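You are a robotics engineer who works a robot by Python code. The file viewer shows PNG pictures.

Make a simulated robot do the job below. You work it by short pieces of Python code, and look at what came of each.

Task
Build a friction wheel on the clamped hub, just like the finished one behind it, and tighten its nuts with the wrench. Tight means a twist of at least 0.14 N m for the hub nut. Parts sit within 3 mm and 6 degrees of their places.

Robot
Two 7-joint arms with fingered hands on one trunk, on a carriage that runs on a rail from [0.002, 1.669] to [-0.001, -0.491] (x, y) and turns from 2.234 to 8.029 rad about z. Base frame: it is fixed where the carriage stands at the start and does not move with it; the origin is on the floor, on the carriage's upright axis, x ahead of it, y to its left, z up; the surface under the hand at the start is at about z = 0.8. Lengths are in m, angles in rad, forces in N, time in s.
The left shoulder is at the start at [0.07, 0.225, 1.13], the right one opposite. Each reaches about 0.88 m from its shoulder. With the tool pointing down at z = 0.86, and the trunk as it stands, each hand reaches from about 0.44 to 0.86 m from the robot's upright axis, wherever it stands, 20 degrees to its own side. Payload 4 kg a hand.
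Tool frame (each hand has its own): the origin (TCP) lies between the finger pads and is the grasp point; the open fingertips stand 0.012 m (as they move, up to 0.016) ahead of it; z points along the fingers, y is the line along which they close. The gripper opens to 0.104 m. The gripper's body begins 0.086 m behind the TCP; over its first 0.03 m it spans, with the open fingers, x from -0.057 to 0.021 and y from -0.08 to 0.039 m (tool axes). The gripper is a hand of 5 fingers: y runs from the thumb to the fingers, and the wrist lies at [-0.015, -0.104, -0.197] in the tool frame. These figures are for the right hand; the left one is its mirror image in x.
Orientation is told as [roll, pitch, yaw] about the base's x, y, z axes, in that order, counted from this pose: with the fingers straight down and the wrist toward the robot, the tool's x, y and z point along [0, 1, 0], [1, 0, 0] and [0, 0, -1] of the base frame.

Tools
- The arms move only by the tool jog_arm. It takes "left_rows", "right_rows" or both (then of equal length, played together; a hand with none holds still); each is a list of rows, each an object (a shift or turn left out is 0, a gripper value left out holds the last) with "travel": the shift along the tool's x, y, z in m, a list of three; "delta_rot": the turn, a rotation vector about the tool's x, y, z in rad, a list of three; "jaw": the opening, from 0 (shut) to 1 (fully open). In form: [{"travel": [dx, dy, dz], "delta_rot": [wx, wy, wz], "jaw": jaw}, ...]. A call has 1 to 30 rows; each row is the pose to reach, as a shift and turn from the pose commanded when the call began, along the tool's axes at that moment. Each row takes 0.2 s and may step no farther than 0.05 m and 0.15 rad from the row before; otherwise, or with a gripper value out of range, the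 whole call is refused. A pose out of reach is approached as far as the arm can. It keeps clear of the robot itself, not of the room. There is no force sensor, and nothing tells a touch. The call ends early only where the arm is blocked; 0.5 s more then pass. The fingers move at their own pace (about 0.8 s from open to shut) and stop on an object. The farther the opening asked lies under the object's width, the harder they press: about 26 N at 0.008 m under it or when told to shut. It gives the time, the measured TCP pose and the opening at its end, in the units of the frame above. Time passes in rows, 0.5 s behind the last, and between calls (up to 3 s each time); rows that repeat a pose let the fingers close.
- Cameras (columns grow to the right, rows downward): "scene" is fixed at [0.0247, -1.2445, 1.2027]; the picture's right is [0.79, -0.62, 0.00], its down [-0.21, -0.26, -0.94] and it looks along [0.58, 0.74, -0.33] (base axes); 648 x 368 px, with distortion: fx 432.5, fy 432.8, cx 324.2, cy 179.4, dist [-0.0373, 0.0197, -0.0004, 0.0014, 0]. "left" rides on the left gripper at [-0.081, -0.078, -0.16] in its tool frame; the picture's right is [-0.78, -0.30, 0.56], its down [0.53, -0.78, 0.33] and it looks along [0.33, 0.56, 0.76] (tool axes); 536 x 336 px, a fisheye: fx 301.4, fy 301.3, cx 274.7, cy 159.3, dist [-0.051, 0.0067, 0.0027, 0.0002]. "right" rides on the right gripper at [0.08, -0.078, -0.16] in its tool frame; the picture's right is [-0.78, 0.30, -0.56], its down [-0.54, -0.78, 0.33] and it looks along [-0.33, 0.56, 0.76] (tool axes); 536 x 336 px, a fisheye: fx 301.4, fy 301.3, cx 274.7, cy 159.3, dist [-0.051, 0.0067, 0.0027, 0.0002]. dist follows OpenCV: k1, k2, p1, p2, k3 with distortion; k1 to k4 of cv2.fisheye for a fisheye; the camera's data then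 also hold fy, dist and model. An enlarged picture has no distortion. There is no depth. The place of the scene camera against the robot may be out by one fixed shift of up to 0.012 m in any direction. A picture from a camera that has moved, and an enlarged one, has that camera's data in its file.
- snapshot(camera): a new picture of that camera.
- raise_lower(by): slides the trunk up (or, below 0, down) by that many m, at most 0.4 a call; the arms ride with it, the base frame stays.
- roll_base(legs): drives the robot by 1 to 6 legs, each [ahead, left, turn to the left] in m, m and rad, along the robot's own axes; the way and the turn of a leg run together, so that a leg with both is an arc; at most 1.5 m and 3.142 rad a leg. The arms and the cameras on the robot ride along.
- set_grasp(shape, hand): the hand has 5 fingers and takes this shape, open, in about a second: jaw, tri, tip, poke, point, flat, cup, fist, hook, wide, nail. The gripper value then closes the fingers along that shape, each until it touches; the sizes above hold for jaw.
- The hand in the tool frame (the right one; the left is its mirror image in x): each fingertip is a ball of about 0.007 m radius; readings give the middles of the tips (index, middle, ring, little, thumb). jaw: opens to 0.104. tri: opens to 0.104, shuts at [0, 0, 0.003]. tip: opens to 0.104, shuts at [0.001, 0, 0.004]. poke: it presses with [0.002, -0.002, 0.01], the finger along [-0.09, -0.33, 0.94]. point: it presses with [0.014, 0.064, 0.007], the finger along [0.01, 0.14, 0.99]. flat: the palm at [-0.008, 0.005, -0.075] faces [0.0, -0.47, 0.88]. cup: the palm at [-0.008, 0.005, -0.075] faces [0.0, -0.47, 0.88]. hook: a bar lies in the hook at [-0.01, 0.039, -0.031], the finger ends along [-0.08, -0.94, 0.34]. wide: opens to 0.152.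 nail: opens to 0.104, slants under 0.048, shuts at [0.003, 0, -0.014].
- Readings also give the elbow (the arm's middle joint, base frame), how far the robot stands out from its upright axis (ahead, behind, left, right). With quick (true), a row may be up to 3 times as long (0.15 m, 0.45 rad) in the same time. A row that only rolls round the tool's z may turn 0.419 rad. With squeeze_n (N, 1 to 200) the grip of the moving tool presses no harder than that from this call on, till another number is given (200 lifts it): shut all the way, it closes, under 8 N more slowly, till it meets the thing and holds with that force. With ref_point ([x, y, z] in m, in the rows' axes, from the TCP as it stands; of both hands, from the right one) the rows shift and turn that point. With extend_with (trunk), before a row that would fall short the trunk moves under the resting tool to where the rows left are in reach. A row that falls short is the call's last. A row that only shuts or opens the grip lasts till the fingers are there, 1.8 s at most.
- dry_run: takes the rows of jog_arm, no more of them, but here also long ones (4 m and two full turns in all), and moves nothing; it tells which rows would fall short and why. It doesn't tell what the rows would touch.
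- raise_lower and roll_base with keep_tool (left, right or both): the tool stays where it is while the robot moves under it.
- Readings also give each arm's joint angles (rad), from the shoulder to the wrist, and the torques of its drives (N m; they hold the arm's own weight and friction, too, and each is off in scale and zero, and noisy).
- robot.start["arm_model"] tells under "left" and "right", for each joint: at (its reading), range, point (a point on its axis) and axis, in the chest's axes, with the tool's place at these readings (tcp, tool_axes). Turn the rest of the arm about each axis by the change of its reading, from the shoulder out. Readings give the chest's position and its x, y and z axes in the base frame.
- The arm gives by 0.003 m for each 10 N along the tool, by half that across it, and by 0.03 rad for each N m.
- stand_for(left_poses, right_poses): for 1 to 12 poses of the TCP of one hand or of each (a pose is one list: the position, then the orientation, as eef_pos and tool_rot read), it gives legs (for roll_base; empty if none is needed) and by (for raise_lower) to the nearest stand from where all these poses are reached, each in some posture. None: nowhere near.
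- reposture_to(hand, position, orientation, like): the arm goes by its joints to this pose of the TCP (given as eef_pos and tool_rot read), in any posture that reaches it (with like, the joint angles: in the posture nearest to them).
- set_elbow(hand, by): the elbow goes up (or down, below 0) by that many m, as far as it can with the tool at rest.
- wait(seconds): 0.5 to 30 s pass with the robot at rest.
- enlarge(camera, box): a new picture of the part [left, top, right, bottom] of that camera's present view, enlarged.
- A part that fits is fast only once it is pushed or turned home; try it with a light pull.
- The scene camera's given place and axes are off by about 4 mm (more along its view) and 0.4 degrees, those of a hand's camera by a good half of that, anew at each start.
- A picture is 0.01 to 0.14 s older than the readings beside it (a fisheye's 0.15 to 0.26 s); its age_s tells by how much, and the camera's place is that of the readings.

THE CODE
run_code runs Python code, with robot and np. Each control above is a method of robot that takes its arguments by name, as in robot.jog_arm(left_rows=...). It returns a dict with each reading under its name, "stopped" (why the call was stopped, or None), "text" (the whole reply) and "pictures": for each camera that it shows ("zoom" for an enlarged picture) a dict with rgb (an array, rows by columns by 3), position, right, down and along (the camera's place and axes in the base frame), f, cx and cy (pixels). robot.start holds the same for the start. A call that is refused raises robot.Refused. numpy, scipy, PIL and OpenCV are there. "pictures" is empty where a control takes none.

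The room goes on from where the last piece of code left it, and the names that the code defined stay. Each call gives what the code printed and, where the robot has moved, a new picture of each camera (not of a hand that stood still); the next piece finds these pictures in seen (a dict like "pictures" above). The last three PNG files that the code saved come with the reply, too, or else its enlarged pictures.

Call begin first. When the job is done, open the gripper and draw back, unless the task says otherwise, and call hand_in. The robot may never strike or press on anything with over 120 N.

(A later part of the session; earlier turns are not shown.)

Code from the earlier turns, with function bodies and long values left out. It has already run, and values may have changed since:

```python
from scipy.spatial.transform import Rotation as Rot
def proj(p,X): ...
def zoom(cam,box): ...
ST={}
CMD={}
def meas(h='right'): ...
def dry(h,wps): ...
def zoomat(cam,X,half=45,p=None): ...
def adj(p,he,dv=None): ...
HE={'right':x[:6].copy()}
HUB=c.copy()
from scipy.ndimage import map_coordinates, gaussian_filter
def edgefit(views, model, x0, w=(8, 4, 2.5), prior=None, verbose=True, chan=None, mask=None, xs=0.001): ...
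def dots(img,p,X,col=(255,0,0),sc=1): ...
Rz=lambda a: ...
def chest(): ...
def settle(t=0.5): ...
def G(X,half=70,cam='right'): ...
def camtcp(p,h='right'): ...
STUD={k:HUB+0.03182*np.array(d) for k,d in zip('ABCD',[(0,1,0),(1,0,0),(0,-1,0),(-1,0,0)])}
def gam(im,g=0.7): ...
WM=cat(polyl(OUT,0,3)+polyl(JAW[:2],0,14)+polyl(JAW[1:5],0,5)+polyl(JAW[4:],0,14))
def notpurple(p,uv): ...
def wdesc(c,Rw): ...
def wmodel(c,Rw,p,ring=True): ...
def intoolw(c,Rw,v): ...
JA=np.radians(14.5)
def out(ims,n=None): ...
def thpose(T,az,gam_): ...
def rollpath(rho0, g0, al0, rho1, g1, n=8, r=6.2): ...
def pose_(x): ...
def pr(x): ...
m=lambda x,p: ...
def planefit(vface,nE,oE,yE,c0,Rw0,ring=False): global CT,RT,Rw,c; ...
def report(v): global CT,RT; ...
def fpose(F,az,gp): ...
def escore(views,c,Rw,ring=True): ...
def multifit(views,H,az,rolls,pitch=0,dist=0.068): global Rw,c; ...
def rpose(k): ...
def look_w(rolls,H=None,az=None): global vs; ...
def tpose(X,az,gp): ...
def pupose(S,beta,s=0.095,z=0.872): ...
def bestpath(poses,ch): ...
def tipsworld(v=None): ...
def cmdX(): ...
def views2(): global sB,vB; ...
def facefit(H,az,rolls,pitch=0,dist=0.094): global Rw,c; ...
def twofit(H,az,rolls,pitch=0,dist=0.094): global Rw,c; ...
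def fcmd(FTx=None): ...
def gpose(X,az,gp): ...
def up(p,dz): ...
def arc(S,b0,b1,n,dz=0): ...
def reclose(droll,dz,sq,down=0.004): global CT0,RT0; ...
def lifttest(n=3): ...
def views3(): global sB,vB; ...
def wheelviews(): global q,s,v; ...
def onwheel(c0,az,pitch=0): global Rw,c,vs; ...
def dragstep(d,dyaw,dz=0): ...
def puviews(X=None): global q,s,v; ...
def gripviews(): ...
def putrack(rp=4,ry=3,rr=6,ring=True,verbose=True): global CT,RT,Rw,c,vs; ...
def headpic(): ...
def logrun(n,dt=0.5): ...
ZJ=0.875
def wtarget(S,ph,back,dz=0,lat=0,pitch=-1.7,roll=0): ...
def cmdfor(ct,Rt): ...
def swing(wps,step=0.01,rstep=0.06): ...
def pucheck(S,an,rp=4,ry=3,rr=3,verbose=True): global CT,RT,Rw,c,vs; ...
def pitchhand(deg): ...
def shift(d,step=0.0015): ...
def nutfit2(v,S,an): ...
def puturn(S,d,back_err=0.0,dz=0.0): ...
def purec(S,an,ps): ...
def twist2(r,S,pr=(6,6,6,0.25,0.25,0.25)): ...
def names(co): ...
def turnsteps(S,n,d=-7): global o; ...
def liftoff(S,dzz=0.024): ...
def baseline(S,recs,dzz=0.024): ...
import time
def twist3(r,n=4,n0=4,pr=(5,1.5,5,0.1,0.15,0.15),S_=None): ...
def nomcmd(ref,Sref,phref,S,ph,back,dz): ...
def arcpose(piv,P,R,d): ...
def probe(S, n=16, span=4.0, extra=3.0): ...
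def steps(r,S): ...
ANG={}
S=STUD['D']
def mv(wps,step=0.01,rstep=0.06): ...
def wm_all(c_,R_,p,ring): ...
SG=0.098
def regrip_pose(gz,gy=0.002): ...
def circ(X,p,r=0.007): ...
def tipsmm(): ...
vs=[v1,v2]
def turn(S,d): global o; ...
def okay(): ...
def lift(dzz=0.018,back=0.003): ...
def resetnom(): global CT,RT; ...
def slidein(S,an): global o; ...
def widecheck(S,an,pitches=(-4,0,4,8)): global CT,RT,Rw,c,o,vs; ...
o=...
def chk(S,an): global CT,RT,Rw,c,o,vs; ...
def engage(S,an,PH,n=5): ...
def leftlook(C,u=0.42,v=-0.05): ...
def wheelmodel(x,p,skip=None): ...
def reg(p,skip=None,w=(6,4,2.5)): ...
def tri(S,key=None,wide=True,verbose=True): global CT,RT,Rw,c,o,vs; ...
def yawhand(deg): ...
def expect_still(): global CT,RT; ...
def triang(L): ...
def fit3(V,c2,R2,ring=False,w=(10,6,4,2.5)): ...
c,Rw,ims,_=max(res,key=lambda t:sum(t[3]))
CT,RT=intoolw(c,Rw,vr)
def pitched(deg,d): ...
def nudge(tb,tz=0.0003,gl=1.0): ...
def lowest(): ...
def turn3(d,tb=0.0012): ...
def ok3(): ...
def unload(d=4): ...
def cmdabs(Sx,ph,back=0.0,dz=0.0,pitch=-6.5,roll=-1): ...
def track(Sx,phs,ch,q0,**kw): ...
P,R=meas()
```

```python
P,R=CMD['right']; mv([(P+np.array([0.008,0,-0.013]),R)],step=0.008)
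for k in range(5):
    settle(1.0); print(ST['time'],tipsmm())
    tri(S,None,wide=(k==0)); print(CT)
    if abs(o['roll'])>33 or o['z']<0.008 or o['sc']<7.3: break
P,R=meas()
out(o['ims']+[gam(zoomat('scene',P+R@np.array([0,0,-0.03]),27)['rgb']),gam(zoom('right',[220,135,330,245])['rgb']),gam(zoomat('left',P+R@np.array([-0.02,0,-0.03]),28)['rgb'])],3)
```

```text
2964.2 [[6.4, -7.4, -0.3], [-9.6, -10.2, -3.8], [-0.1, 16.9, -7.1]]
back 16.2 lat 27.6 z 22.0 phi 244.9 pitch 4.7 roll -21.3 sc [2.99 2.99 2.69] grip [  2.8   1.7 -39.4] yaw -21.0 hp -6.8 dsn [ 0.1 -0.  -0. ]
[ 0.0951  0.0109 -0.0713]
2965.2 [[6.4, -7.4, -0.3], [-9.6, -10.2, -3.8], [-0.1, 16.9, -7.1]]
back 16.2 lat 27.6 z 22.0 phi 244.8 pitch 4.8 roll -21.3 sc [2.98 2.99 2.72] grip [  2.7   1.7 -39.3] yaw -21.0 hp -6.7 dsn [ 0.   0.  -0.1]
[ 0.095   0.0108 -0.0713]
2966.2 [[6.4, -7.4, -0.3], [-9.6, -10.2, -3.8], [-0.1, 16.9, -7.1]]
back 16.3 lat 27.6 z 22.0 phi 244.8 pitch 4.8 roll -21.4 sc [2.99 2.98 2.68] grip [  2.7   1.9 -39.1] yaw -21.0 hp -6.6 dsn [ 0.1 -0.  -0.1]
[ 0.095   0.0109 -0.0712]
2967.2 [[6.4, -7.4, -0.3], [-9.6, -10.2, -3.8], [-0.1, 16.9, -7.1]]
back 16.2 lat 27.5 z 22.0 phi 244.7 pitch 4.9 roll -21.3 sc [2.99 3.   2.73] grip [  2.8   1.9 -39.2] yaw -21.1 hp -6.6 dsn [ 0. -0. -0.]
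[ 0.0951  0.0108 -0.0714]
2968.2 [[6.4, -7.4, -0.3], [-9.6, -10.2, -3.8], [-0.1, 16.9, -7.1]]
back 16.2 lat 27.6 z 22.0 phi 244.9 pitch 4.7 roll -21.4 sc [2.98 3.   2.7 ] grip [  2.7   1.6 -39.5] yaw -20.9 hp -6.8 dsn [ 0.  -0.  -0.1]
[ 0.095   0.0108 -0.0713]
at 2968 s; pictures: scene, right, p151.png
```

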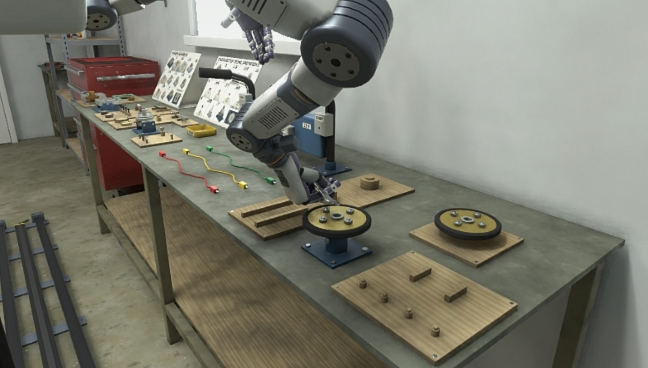

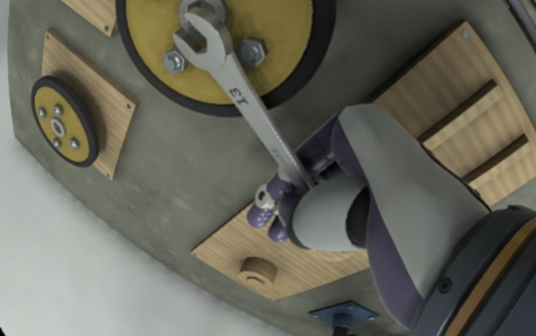

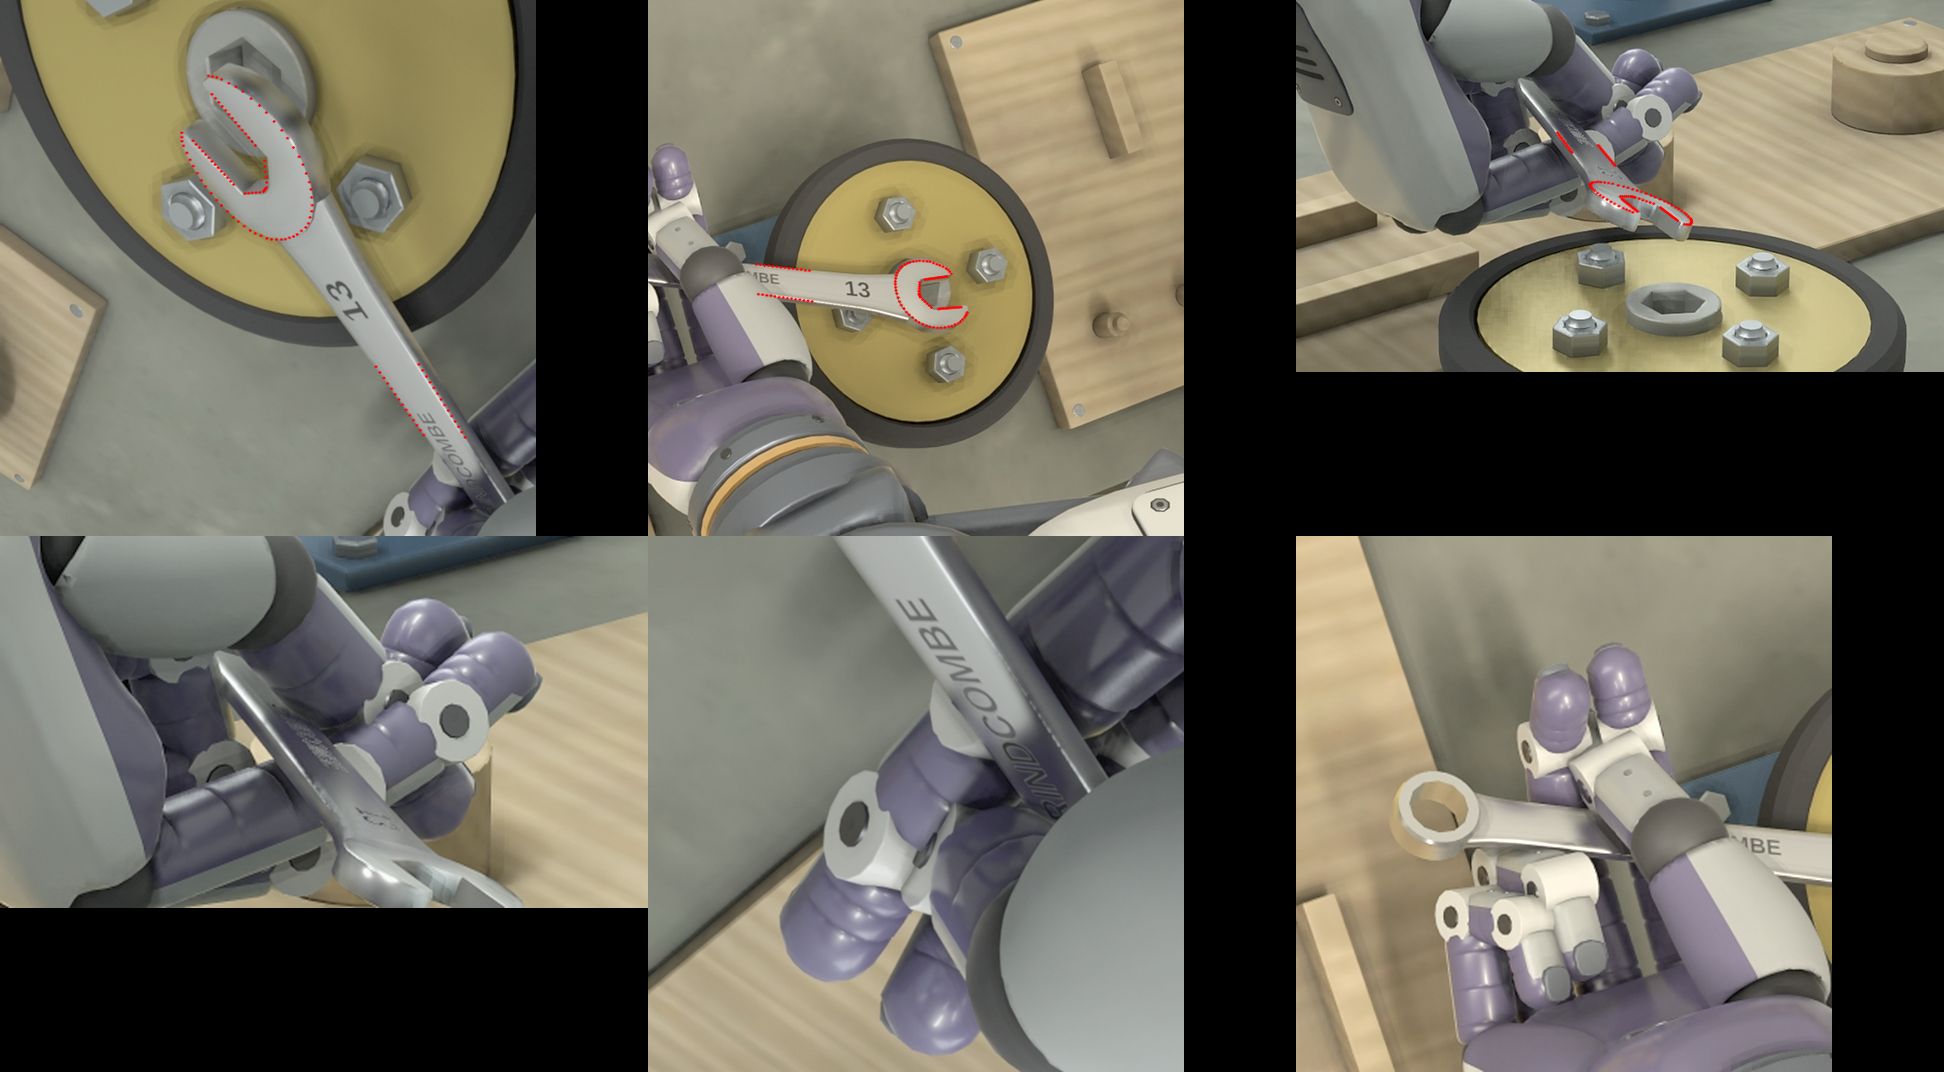

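```python
HP=np.array([[x_,y_,z_] for x_ in (-0.057,-0.04,-0.02,0.0,0.012,0.021) for (y_,z_) in ((0.03,-0.03),(0.036,-0.05),(0.04,-0.07),(0.04,-0.095),(0.02,-0.125),(0.0,-0.1),(-0.02,-0.11),(-0.02,-0.155),(-0.06,-0.19)) if not (x_>0.018 and z_>-0.06)]+[[0.016,0.015,-0.04],[0.016,0.01,-0.02],[0.014,0.0,0.005],[0.0,0.025,-0.005],[0.019,0.02,-0.06]])
def clear(P,R):
    X=P+HP@R.T; o_={}
    def cyl(cx,cy,r,z0,z1):
        dr=np.hypot(X[:,0]-cx,X[:,1]-cy)-r; dz_=np.maximum(z0-X[:,2],X[:,2]-z1); return (np.where((dr>0)&(dz_>0),np.hypot(dr,dz_),np.maximum(dr,dz_)).min()*1e3).round(0)
    return dict(wheel=cyl(HUB[0],HUB[1],0.0633,0.853,0.871),ped=cyl(0.603,-0.514,0.027,0.8,0.8435),model=cyl(0.722,-0.81,0.064,0.8,0.85),low=X[:,2].min().round(3))
q0=ST['right_joint angles']
for key,phs in (('B',np.arange(245,195,-10)),('A',np.arange(280,240,-10))):
    for roll,pit in ((-4,-8),(-7,-9)):
        r_=track(STUD[key],phs,chest(),q0,pitch=pit,roll=roll,dz=0.001)
        for ph,ok,q in r_: print(key,roll,pit,ph,ok,q.round(1),clear(*cmdabs(STUD[key],ph,pitch=pit,roll=roll,dz=0.001)))
```

```text
B -4 -8 245 True [ 0.7  0.8 -1.7  1.6 -0.4 -1.4 -1. ] {'wheel': np.float64(16.0), 'ped': np.float64(20.0), 'model': np.float64(171.0), 'low': np.float64(0.839)}
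B -4 -8 235 True [ 0.7  0.7 -1.7  1.6 -0.3 -1.5 -1. ] {'wheel': np.float64(21.0), 'ped': np.float64(17.0), 'model': np.float64(152.0), 'low': np.float64(0.839)}
B -4 -8 225 True [ 0.7  0.7 -1.6  1.5 -0.2 -1.5 -1. ] {'wheel': np.float64(26.0), 'ped': np.float64(18.0), 'model': np.float64(134.0), 'low': np.float64(0.839)}
B -4 -8 215 True [ 0.7  0.6 -1.5  1.4 -0.1 -1.6 -1. ] {'wheel': np.float64(31.0), 'ped': np.float64(17.0), 'model': np.float64(117.0), 'low': np.float64(0.839)}
B -4 -8 205 True [ 0.7  0.6 -1.5  1.2  0.  -1.6 -0.9] {'wheel': np.float64(34.0), 'ped': np.float64(14.0), 'model': np.float64(101.0), 'low': np.float64(0.839)}
B -7 -9 245 True [ 0.7  0.8 -1.7  1.7 -0.3 -1.3 -1. ] {'wheel': np.float64(16.0), 'ped': np.float64(22.0), 'model': np.float64(170.0), 'low': np.float64(0.845)}
B -7 -9 235 True [ 0.7  0.7 -1.6  1.6 -0.2 -1.4 -1. ] {'wheel': np.float64(21.0), 'ped': np.float64(18.0), 'model': np.float64(152.0), 'low': np.float64(0.845)}
B -7 -9 225 True [ 0.7  0.7 -1.6  1.5 -0.1 -1.5 -1. ] {'wheel': np.float64(26.0), 'ped': np.float64(17.0), 'model': np.float64(134.0), 'low': np.float64(0.845)}
B -7 -9 215 True [ 0.7  0.6 -1.5  1.4 -0.  -1.6 -0.9] {'wheel': np.float64(30.0), 'ped': np.float64(16.0), 'model': np.float64(117.0), 'low': np.float64(0.845)}
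B -7 -9 205 True [ 0.7  0.6 -1.5  1.3  0.  -1.6 -0.9] {'wheel': np.float64(34.0), 'ped': np.float64(20.0), 'model': np.float64(101.0), 'low': np.float64(0.845)}
A -4 -8 280 True [ 0.6  0.9 -1.9  1.8 -0.8 -1.1 -1. ] {'wheel': np.float64(39.0), 'ped': np.float64(84.0), 'model': np.float64(273.0), 'low': np.float64(0.839)}
A -4 -8 270 True [ 0.6  0.8 -1.8  1.8 -0.7 -1.2 -1.1] {'wheel': np.float64(42.0), 'ped': np.float64(68.0), 'model': np.float64(258.0), 'low': np.float64(0.839)}
A -4 -8 260 True [ 0.6  0.8 -1.8  1.8 -0.6 -1.3 -1.1] {'wheel': np.float64(42.0), 'ped': np.float64(55.0), 'model': np.float64(241.0), 'low': np.float64(0.839)}
A -4 -8 250 True [ 0.6  0.7 -1.7  1.7 -0.4 -1.4 -1.1] {'wheel': np.float64(42.0), 'ped': np.float64(47.0), 'model': np.float64(223.0), 'low': np.float64(0.839)}
A -7 -9 280 True [ 0.6  0.9 -1.9  1.9 -0.8 -1.  -1.1] {'wheel': np.float64(39.0), 'ped': np.float64(86.0), 'model': np.float64(273.0), 'low': np.float64(0.845)}
A -7 -9 270 True [ 0.6  0.9 -1.8  1.8 -0.6 -1.2 -1.1] {'wheel': np.float64(42.0), 'ped': np.float64(69.0), 'model': np.float64(257.0), 'low': np.float64(0.845)}
A -7 -9 260 True [ 0.6  0.8 -1.8  1.8 -0.5 -1.3 -1.1] {'wheel': np.float64(43.0), 'ped': np.float64(56.0), 'model': np.float64(240.0), 'low': np.float64(0.845)}
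A -7 -9 250 True [ 0.6  0.7 -1.7  1.7 -0.4 -1.4 -1.1] {'wheel': np.float64(43.0), 'ped': np.float64(49.0), 'model': np.float64(222.0), 'low': np.float64(0.845)}
at 2968 s; pictures: none, as the robot has not moved
```

```python
KEY='B'; S=STUD[KEY]; an=ANG[KEY]; PH=an+75.5+120
wps=[cmdfor(*wtarget(S,PH,0.021,0.016,pitch=-8,roll=-3.5))]
print(dry('right',wps+[cmdfor(*wtarget(S,PH,0.0,0.001,pitch=-8,roll=-3.5)),cmdfor(*wtarget(S,205,0.0,0.001,pitch=-8,roll=-3.5))]))
mv(wps,step=0.012,rstep=0.07); settle()
print(tipsmm(),ST['time'])
tri(S,None,wide=True); print(CT,lowest())
out(o['ims'],3)
```

```text
every row is in reach
right fingertips at the last pose, as now bent (base frame): [[0.635, -0.679, 0.906], [0.643, -0.664, 0.908], [0.612, -0.611, 0.892], [0.616, -0.599, 0.891], [0.636, -0.673, 0.881]]
[[6.4, -7.4, -0.3], [-9.6, -10.2, -3.8], [-0.1, 16.9, -7.1]] 2970.3
back 25.6 lat -18.3 z 3.4 phi 235.8 pitch -14.5 roll -10.6 sc [1.93 2.15 2.15] grip [  3.3   5.1 -37.7] yaw -31.7 hp -11.8 dsn [ 0.4 -0.1  0.1]
[ 0.0871  0.0233 -0.0853] [ 0.522 -0.525  0.857]
at 2970 s; pictures: scene, right, p152.png
```

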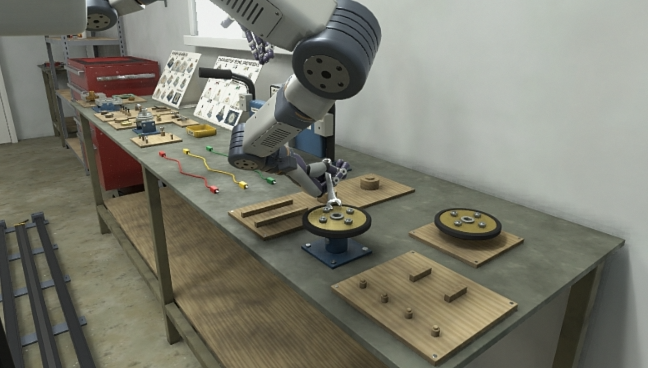

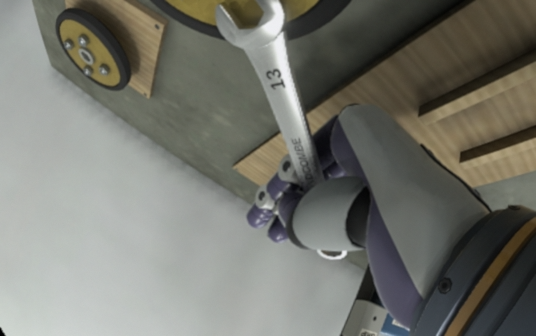

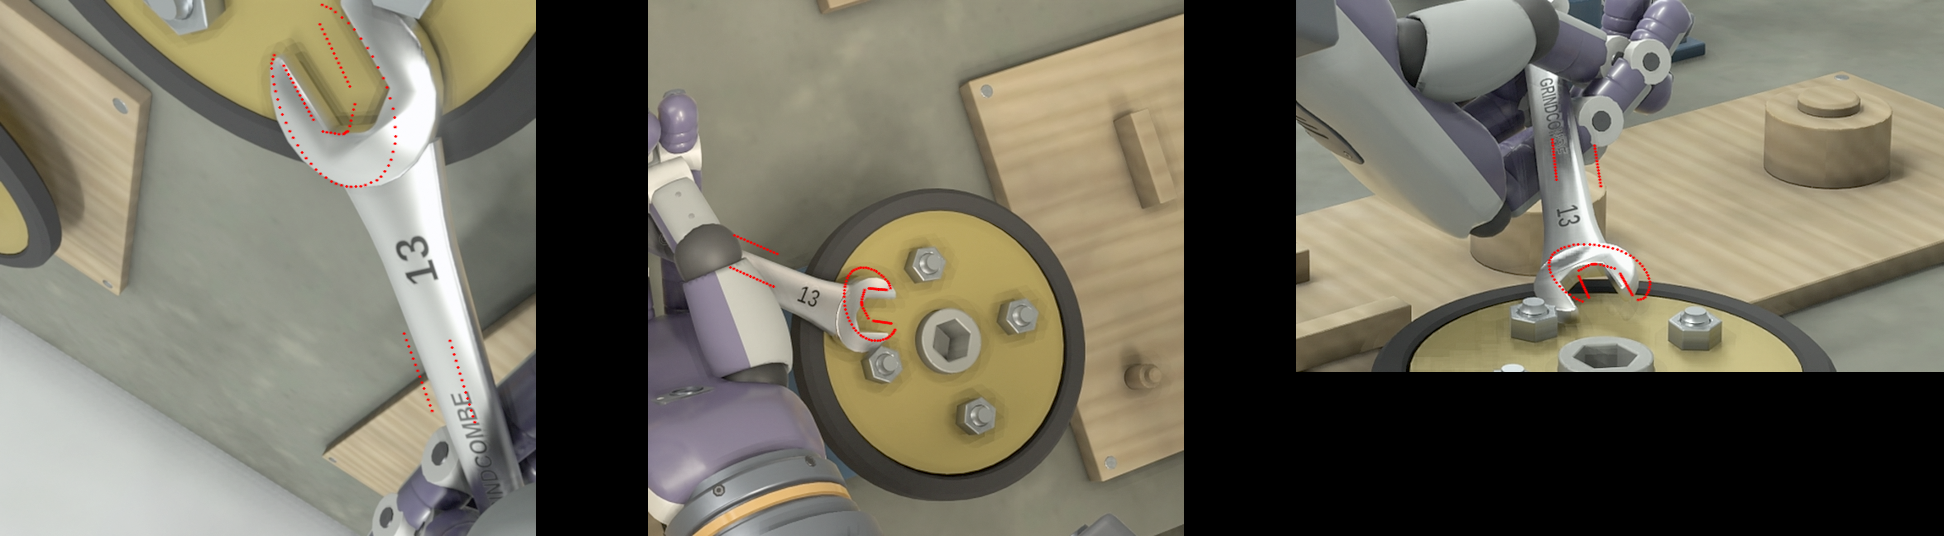

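```python
P,R=meas(); ct,Rt=wtarget(S,238,0.026,0.0,-0.023,-14,5); CT=R.T@(ct-P+np.array([0.0015,0,0.0015])); RT=R.T@Rt
tri(S,None,wide=True); print(CT,c,[(p.get('shift',np.zeros(3))*1e3).round(1) for p in o['V']]); print(meas())
out(o['ims']+[gam(zoomat('scene',P+R@np.array([0,0,-0.04]),35)['rgb']),gam(zoom('right',[240,130,380,270])['rgb']),gam(zoomat('left',P+R@np.array([-0.02,0,-0.03]),35)['rgb'])],3)
```

```text
back 28.4 lat -20.4 z 4.0 phi 239.3 pitch -13.4 roll 14.5 sc [2.42 2.68 2.69] grip [ -2.2   7.9 -44.8] yaw -28.0 hp -11.3 dsn [-0.6 -0.1 -0.6]
[ 0.0843  0.0239 -0.0883] [ 0.5077 -0.658   0.879 ] [array([2.3, 0.1, 0.9]), array([1.8, 5.6, 6.7]), array([0., 0., 0.])]
(array([ 0.6005, -0.5797,  0.9138]), array([[-0.0852,  0.1532,  0.9845],
       [-0.9957, -0.0499, -0.0784],
       [ 0.0371, -0.9869,  0.1568]]))
at 2970 s; pictures: p153.png
```

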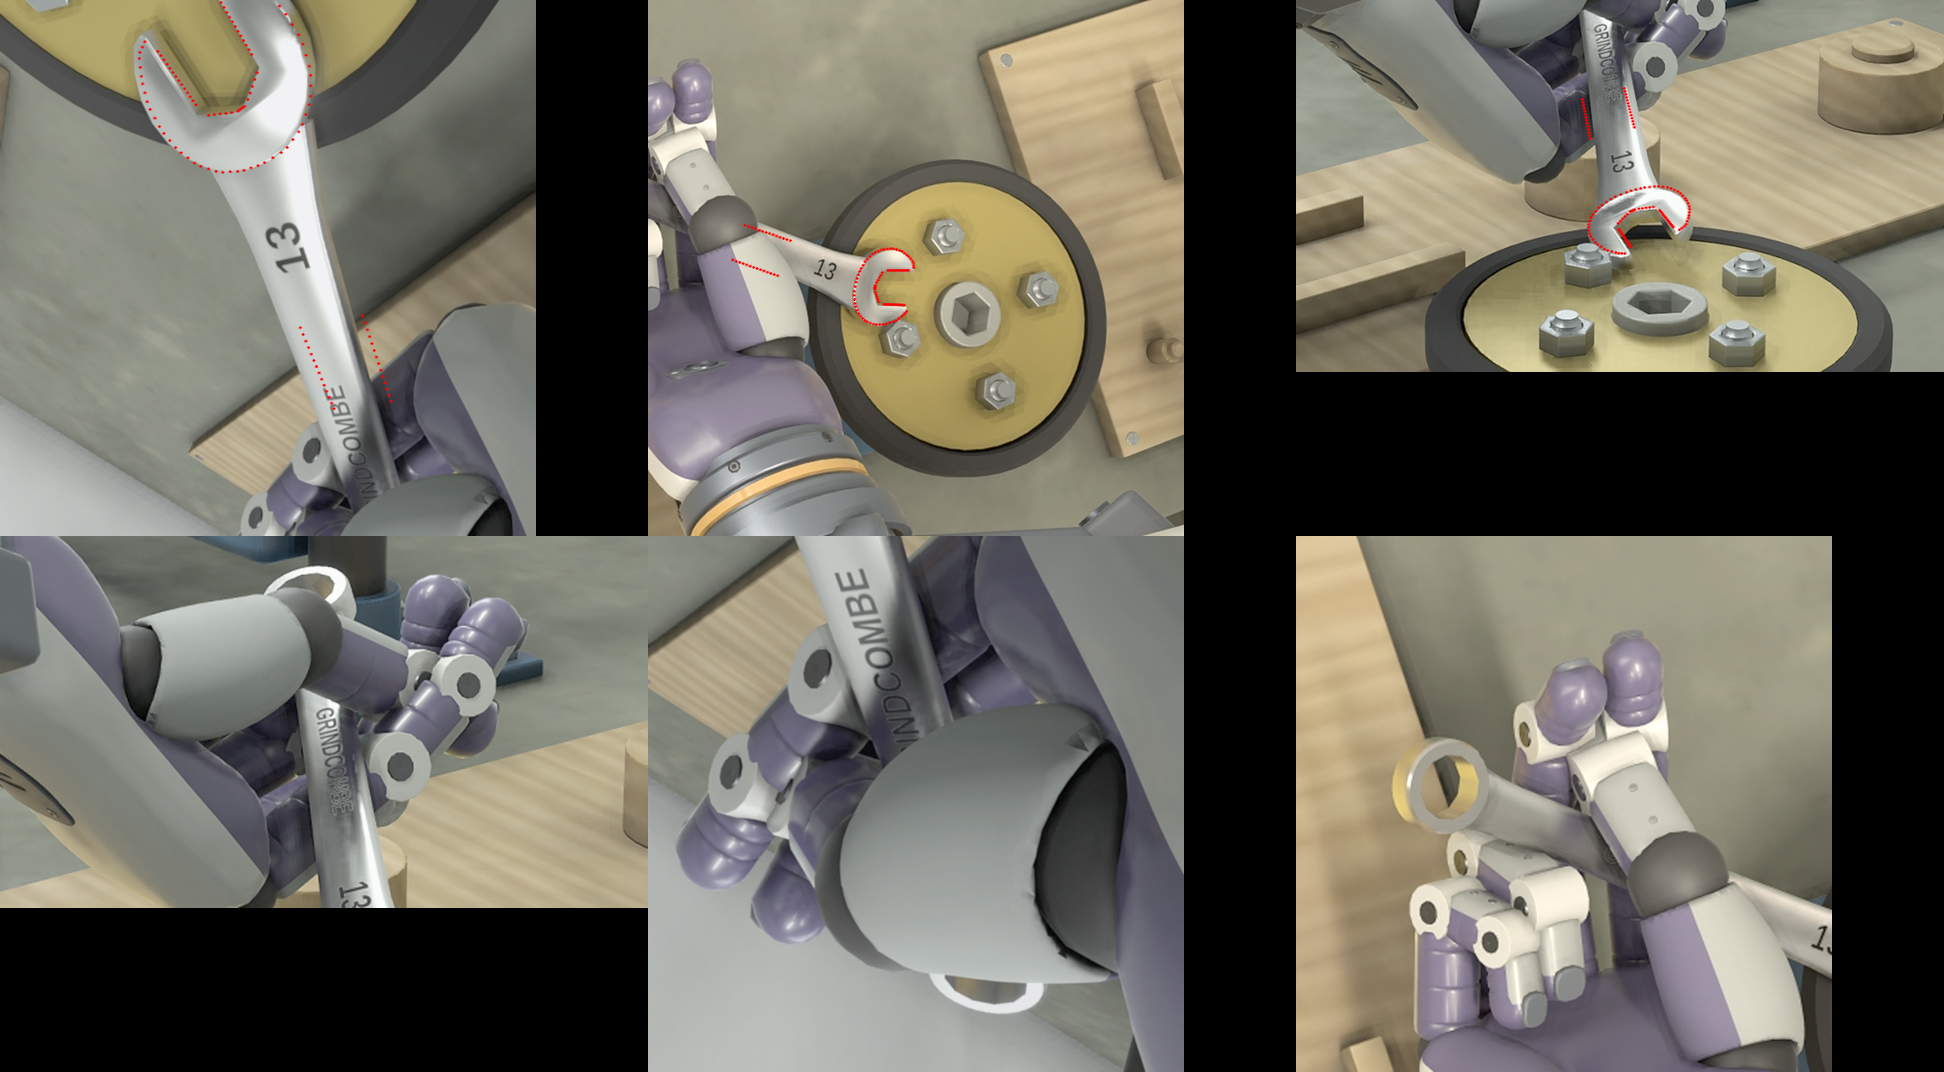

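```python
V=o['V']; res=[]
for ph_ in (231,235,239):
  for pit in (-15,-19,-23):
    R2=wtarget(S,ph_,0,0,0,pit,14)[1]; res.append(fit3(V,c,R2,False,w=(8,5,3,2))); print(wdesc(*res[-1][:2]),np.round(res[-1][3],2))
c,Rw,ims,_=max(res,key=lambda t:sum(t[3])); CT,RT=intoolw(c,Rw,V[0]); print(CT,RT.round(2))
for s_ in (0.068,0.08,0.09,0.1,0.11,0.13,0.152): print(s_,((CT+RT@np.array([-s_,-0.0026,-0.003]))*1e3).round(0),(c+Rw@np.array([-s_,-0.0026,-0.003])).round(3))
out(ims,3)
```

```text
c [ 0.5079 -0.6581  0.8792] yaw -129.8 pitch(head up) -13.9 roll(+Y up) 13.7 [4.12 4.   3.66]
c [ 0.5079 -0.6581  0.8791] yaw -130.8 pitch(head up) -14.5 roll(+Y up) 12.7 [3.95 3.94 3.44]
c [ 0.5079 -0.6581  0.879 ] yaw -132.0 pitch(head up) -16.1 roll(+Y up) 12.7 [3.75 3.97 3.69]
c [ 0.5077 -0.658   0.8791] yaw -122.9 pitch(head up) -14.3 roll(+Y up) 13.2 [4.28 4.77 4.3 ]
c [ 0.5076 -0.6581  0.8798] yaw -128.1 pitch(head up) -10.6 roll(+Y up) 14.5 [4.85 4.   3.47]
c [ 0.508  -0.6581  0.8791] yaw -128.2 pitch(head up) -14.8 roll(+Y up) 13.7 [3.9  4.06 3.57]
c [ 0.5071 -0.658   0.88  ] yaw -122.9 pitch(head up) -14.1 roll(+Y up) 14.8 [4.47 4.39 3.67]
c [ 0.5071 -0.6581  0.8801] yaw -122.8 pitch(head up) -14.2 roll(+Y up) 15.2 [4.45 4.35 3.68]
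c [ 0.5071 -0.6581  0.8801] yaw -122.8 pitch(head up) -14.3 roll(+Y up) 15.3 [4.44 4.34 3.7 ]
[ 0.0843  0.0238 -0.0883] [[ 0.84  0.52  0.14]
 [ 0.2  -0.08 -0.98]
 [-0.49  0.85 -0.17]]
0.068 [ 25.  13. -56.] [ 0.542 -0.601  0.892]
0.08 [ 15.  11. -50.] [ 0.549 -0.591  0.895]
0.09 [  7.   9. -45.] [ 0.554 -0.583  0.898]
0.1 [ -2.   7. -41.] [ 0.559 -0.575  0.9  ]
0.11 [-10.   5. -36.] [ 0.565 -0.567  0.903]
0.13 [-27.   0. -26.] [ 0.575 -0.55   0.908]
0.152 [-46.  -4. -15.] [ 0.587 -0.533  0.913]
at 2970 s; pictures: p154.png
```

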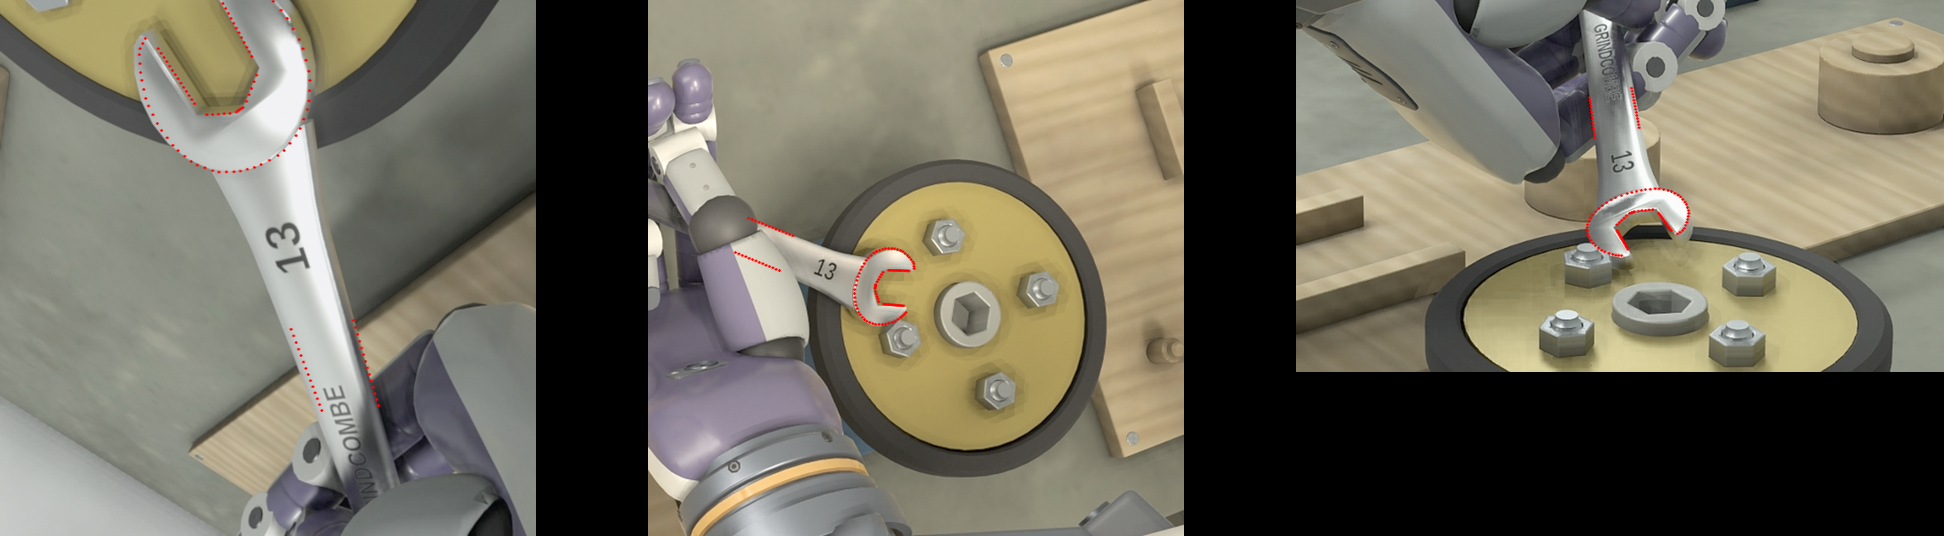

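```python
def handrot(s_,roll=0,pitch=0,yaw=0,d=(0,0,0)):
    P,R=CMD['right']; Pc,_=camtcp(vs[0]); g=c+Rw@np.array([-s_,-0.0026,-0.003])+(P-Pc); xa=Rw[:,0]; ya=np.array([-xa[1],xa[0],0]); ya/=np.linalg.norm(ya)
    Q=Rz(np.radians(yaw))@Rot.from_rotvec(-ya*np.radians(pitch)).as_matrix()@Rot.from_rotvec(xa*np.radians(roll)).as_matrix()
    return g+Q@(P-g)+np.array(d),Q@R
vs=[V[0],V[2]]
w=handrot(0.09,roll=-14,pitch=5,d=(0,0,-0.002)); print(clear(*w))
mv([w],rstep=0.06); settle()
print(tipsmm()); tri(S,None,wide=True); print(CT,c)
P,R=meas()
out(o['ims']+[gam(zoomat('scene',P+R@np.array([0,0,-0.04]),35)['rgb'])],4)
```

```text
{'wheel': np.float64(39.0), 'ped': np.float64(26.0), 'model': np.float64(190.0), 'low': np.float64(0.863)}
[[6.4, -7.4, -0.3], [-9.6, -10.2, -3.8], [-0.1, 16.9, -7.1]]
back 26.4 lat -22.8 z 5.4 phi 234.2 pitch -13.4 roll -0.5 sc [1.7  2.83 2.92] grip [  2.5   6.5 -41.2] yaw -32.6 hp -16.1 dsn [-0.3  0.  -0.2]
[ 0.0838  0.0306 -0.0905] [ 0.5077 -0.6581  0.8804]
at 2972 s; pictures: scene, right
```

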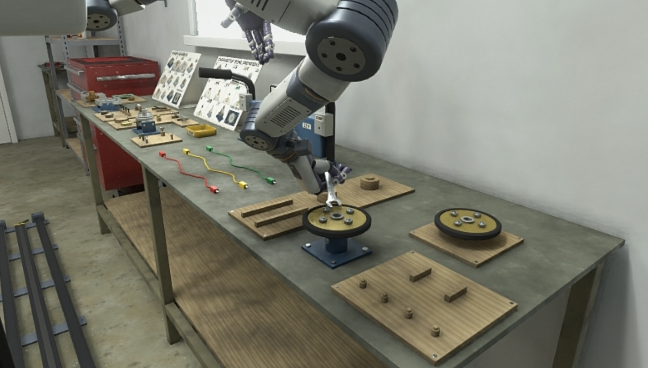

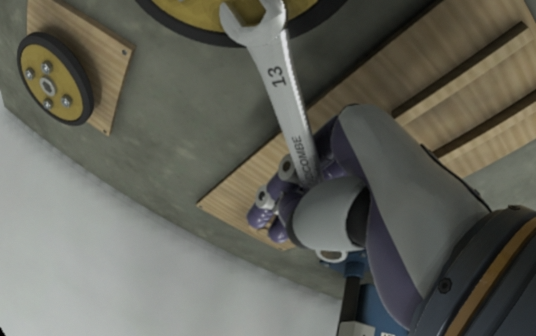

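```python
RSH=np.array([0.0018,0.0,0.0012])
def tri(S,key=None,wide=True,verbose=True,regr=True,useleft=True):
    global c,Rw,CT,RT,vs,o
    P,R=meas(); c0=P+R@CT-RSH; Rw0=R@RT
    vr=G(c0-Rw0[:,0]*0.025,100); vr0=dict(vr); vr0['position']=vr['position']-RSH; vr0['shift']=RSH
    if regr:
        vr=reg(vr,key)
        if np.linalg.norm(vr['shift']-RSH)>0.004: vr=vr0; regr=False
    else: vr=vr0
    vsn=adj(zoomat('scene',c0-Rw0[:,0]*0.03,48),HE['scene'])
    V=[vr,vsn]+([reg(zoomat('left',(c0-Rw0[:,0]*0.035)*0.6+HUB*0.4,48),key)] if useleft else [])
    Pc,Rc_=camtcp(vr); c0=Pc+Rc_@CT; Rw0=Rc_@RT; piv=c0+Rw0@np.array([-SG,-0.0026,-0.003])
    GG=[np.gradient(gaussian_filter(p['rgb'].astype(float),(2,2,0)),axis=(0,1)) for p in V]
    def score(c2,R2,dr=0,ds=0):
        sc=[]
        for k,(p,(gy,gx)) in enumerate(zip(V,GG)):
            X,Xn=wmodel(c2+(dr if k==0 else ds if k==1 else 0),R2,p,False); uv=proj(p,X); t=proj(p,Xn)-uv; t/=np.linalg.norm(t,axis=1,keepdims=True)+1e-9
            i=np.clip(uv[:,1].round().astype(int),0,gx.shape[0]-1); j=np.clip(uv[:,0].round().astype(int),0,gx.shape[1]-1)
            sc.append(np.sqrt(np.minimum(np.linalg.norm(gx[i,j]*t[:,1:2]-gy[i,j]*t[:,0:1],axis=-1),10)).mean())
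        return sc
    bst=[]; rg=8 if wide else 3
    for a in np.arange(-rg,rg+.1,1.0):
        for b in np.arange(-rg,rg+.1,1.0):
            Q=Rw0@Rot.from_rotvec(np.radians([0,a,b])).as_matrix()@Rw0.T
            for dx in (-0.002,0.0,0.002):
                c2=piv+Q@(c0-piv)+Rw0[:,0]*dx; bst.append((sum(score(c2,Q@Rw0)),c2,Q@Rw0))
    bst.sort(key=lambda t:-t[0]); res=[]; sr=0.0003 if regr else 0.001
    starts=[(c2,R2) for _,c2,R2 in bst[:3]]+[(c0,Rw0)]+[(bst[0][1],bst[0][2]@Rot.from_rotvec(np.radians([r_,0,y_])).as_matrix()) for r_,y_ in ((0,3),(0,-3),(7,0),(-7,0))]
    for c2,R2 in starts:
        def m(x,p): return wmodel(x[:3]+(x[6:9] if p is vsn else x[9:12] if p is vr else 0),Rot.from_rotvec(x[3:6]).as_matrix()@R2,p,False)
        x=edgefit(V,m,np.r_[c2,np.zeros(9)],w=(8,5,3,2),verbose=False,mask=notpurple,prior=lambda x:np.r_[np.tile(x[6:9]/0.0008,4),np.tile(x[9:12]/sr/1.6,4),x[3:6]/0.3],xs=[1e-3]*3+[0.02]*3+[1e-3]*6)
        R1=Rot.from_rotvec(x[3:6]).as_matrix()@R2; s_=score(x[:3],R1,x[9:12],x[6:9]); res.append((sum(s_)-80*(np.linalg.norm(x[6:9])+np.linalg.norm(x[9:12])),s_,x[:3],R1,x[6:9],x[9:12]))
    _,sc,c,Rw,dsn,dr=max(res,key=lambda t:t[0]); vr=dict(vr); vr['position']=vr['position']-dr; V[0]=vr; CT,RT=intoolw(c,Rw,vr); vs=[vr,vsn]
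    ph=np.arctan2(Rw[1,0],Rw[0,0]); ja=np.array([np.cos(ph+JA),np.sin(ph+JA),0]); jl=np.array([-ja[1],ja[0],0])
    o=dict(back=(S-c)@ja,lat=(c-S)@jl,z=c[2]-ZJ,ph=np.degrees(ph)%360,pitch=np.degrees(np.arcsin(Rw[2,0])),roll=np.degrees(np.arcsin(Rw[2,1])),ja=ja,jl=jl,scs=sc,sc=np.mean(sc)*3,
           grip=CT+RT@np.array([-SG,-0.0026,-0.003]),yaw=np.degrees(np.arctan2(RT[2,0],RT[0,0])),hp=np.degrees(np.arcsin(-RT[1,0])),V=V)
    o['low']=(c+(WM[0]-[0,0,0.0052])@Rw.T)[:,2].min()-0.8683
    o['ims']=[dots(gam(p['rgb']),p,wmodel(c,Rw,p,False)[0]) for p in V]
    if verbose: print('back %.1f lat %.1f z %.1f (low %.1f) phi %.1f pitch %.1f roll %.1f'%(o['back']*1e3,o['lat']*1e3,o['z']*1e3,o['low']*1e3,o['ph'],o['pitch'],o['roll']),'sc',np.round(sc,2),'grip',(o['grip']*1e3).round(1),'yaw %.1f hp %.1f'%(o['yaw'],o['hp']),'dsn',(dsn*1e3).round(1),'rsh',((vr['shift']+dr)*1e3).round(1))
    return o
t0=time.time(); tri(S,None,wide=True,regr=False); print(CT,c,time.time()-t0)
out(o['ims'],3)
```

```text
back 26.6 lat -22.4 z 5.2 (low 4.6) phi 235.4 pitch -10.4 roll 1.4 sc [2.78 3.01 2.8 ] grip [  1.2   8.3 -38.7] yaw -31.7 hp -13.1 dsn [ 0.1 -0.1 -0.1] rsh [2.8 0.2 2.7]
[ 0.0842  0.0274 -0.0873] [ 0.5075 -0.6582  0.8802] 12.284417390823364
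at 2972 s; pictures: p156.png
```

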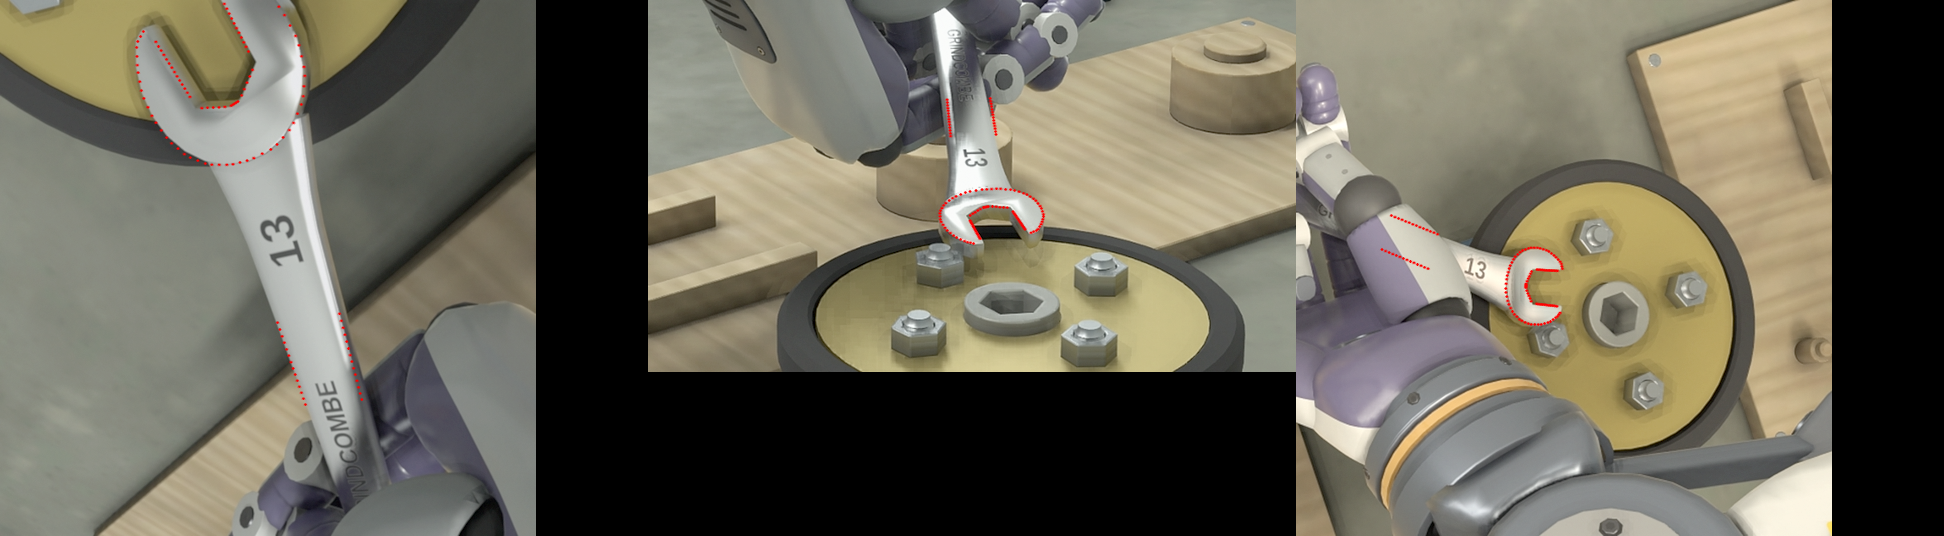

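```python
P,R=CMD['right']
w=cmdfor(*wtarget(S,PH-2,0.021,0.008,pitch=-8,roll=0)); print(clear(*w))
mv([(P+np.array([0.002,0,0.004]),R),w],step=0.005,rstep=0.04); settle()
print(tipsmm()); tri(S,None,wide=True,regr=False); print(CT,c)
out(o['ims'],3)
```

```text
{'wheel': np.float64(27.0), 'ped': np.float64(24.0), 'model': np.float64(189.0), 'low': np.float64(0.862)}
[[6.4, -7.4, -0.3], [-9.6, -10.2, -3.8], [-0.1, 16.9, -7.1]]
back 21.7 lat -0.7 z 7.9 (low 7.7) phi 244.1 pitch -9.0 roll -0.4 sc [2.71 2.92 2.77] grip [  1.    6.2 -40.2] yaw -31.1 hp -13.9 dsn [ 0.  -0.1 -0. ] rsh [2.8 0.  1.6]
[ 0.0843  0.0266 -0.0878] [ 0.523  -0.6695  0.8829]
at 2974 s; pictures: scene, right, p157.png
```

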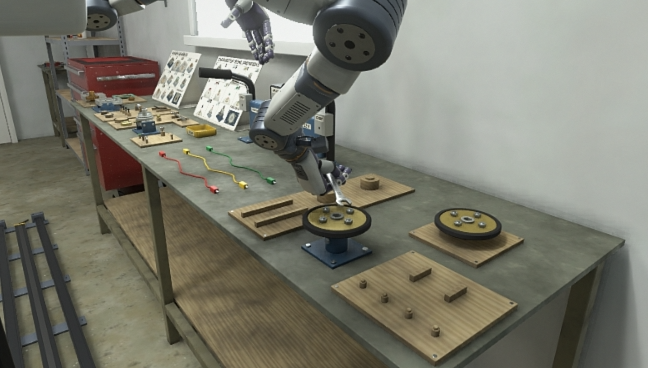

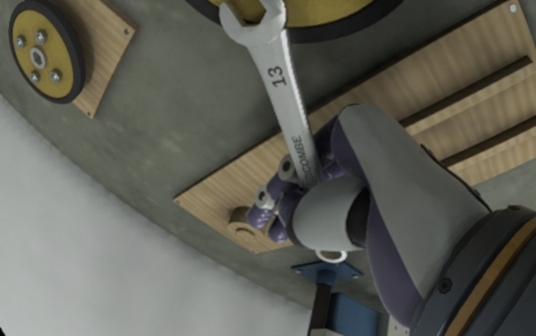

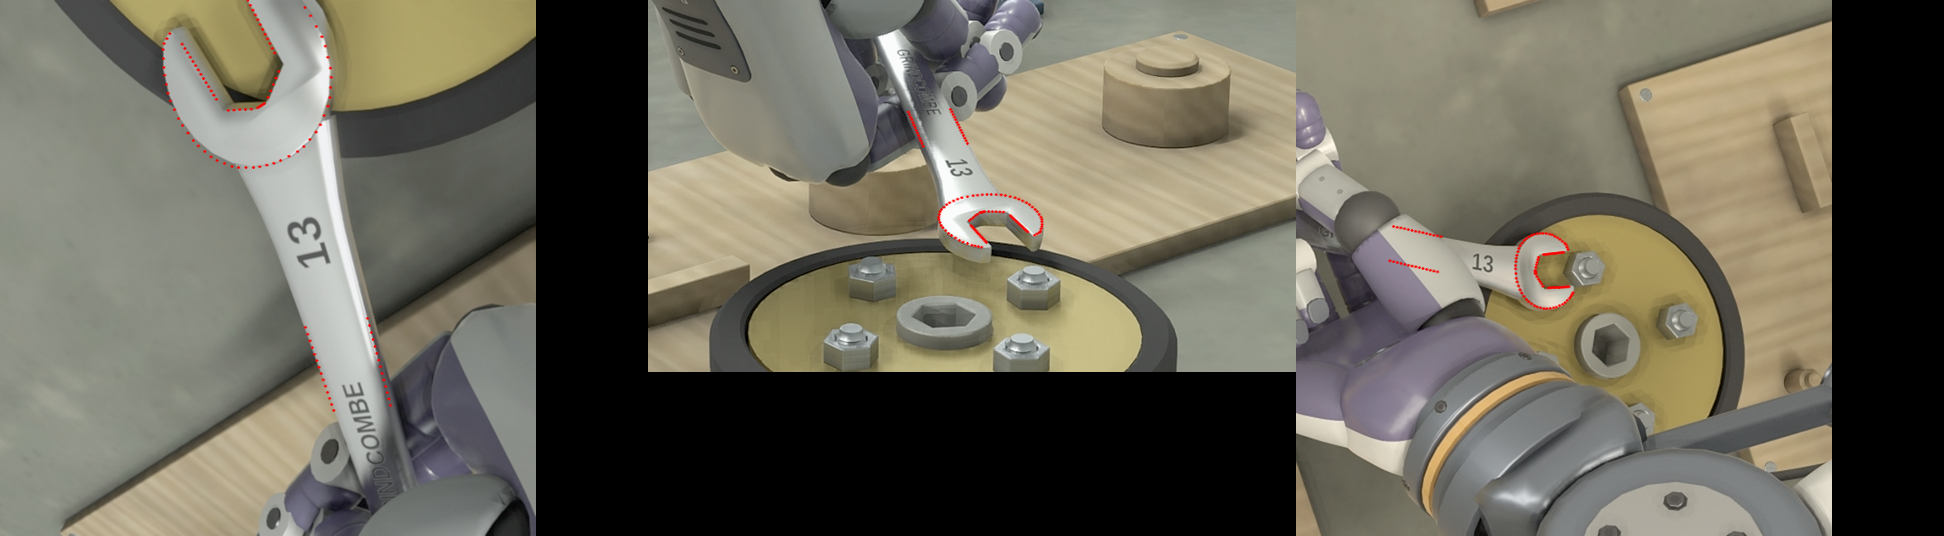

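```python
print(clear(*cmdabs(S,244,0.0,0.0005,-7,-1)))
w=cmdfor(*wtarget(S,244,0.0185,0.0015,pitch=-7,roll=-1)); mv([w],step=0.003,rstep=0.03); settle()
tri(S,KEY,wide=False,regr=False)
def nudge(tb,tl=0.0008,gl=1.0):
    P,R=CMD['right']; mv([(P+o['ja']*(o['back']-tb)-o['jl']*o['lat']*gl+np.array([0,0,float(np.clip(tl-o['low'],-0.002,0.002))]),R)],step=0.0015); settle()
    return tri(S,KEY,wide=False,regr=REGR,useleft=USEL)
REGR=False; USEL=True
if abs(o['lat'])<0.003 and o['sc']>8: nudge(0.013)
out(o['ims'],3)
```

```text
{'wheel': np.float64(-0.0), 'ped': np.float64(30.0), 'model': np.float64(170.0), 'low': np.float64(0.854)}
back 17.7 lat 0.0 z 0.7 (low 0.9) phi 243.9 pitch -6.9 roll -0.5 sc [2.8  2.9  2.78] grip [  0.9   6.  -40.3] yaw -31.1 hp -14.0 dsn [-0. -0.  0.] rsh [ 1.7 -0.6  1.5]
back 13.0 lat -0.6 z 0.4 (low 0.7) phi 243.4 pitch -6.3 roll 0.0 sc [2.84 2.95 2.76] grip [  0.9   7.  -39.7] yaw -31.8 hp -13.4 dsn [ 0.1 -0.1  0. ] rsh [ 2.8 -0.9  2.8]
at 2978 s; pictures: scene, right, p158.png
```

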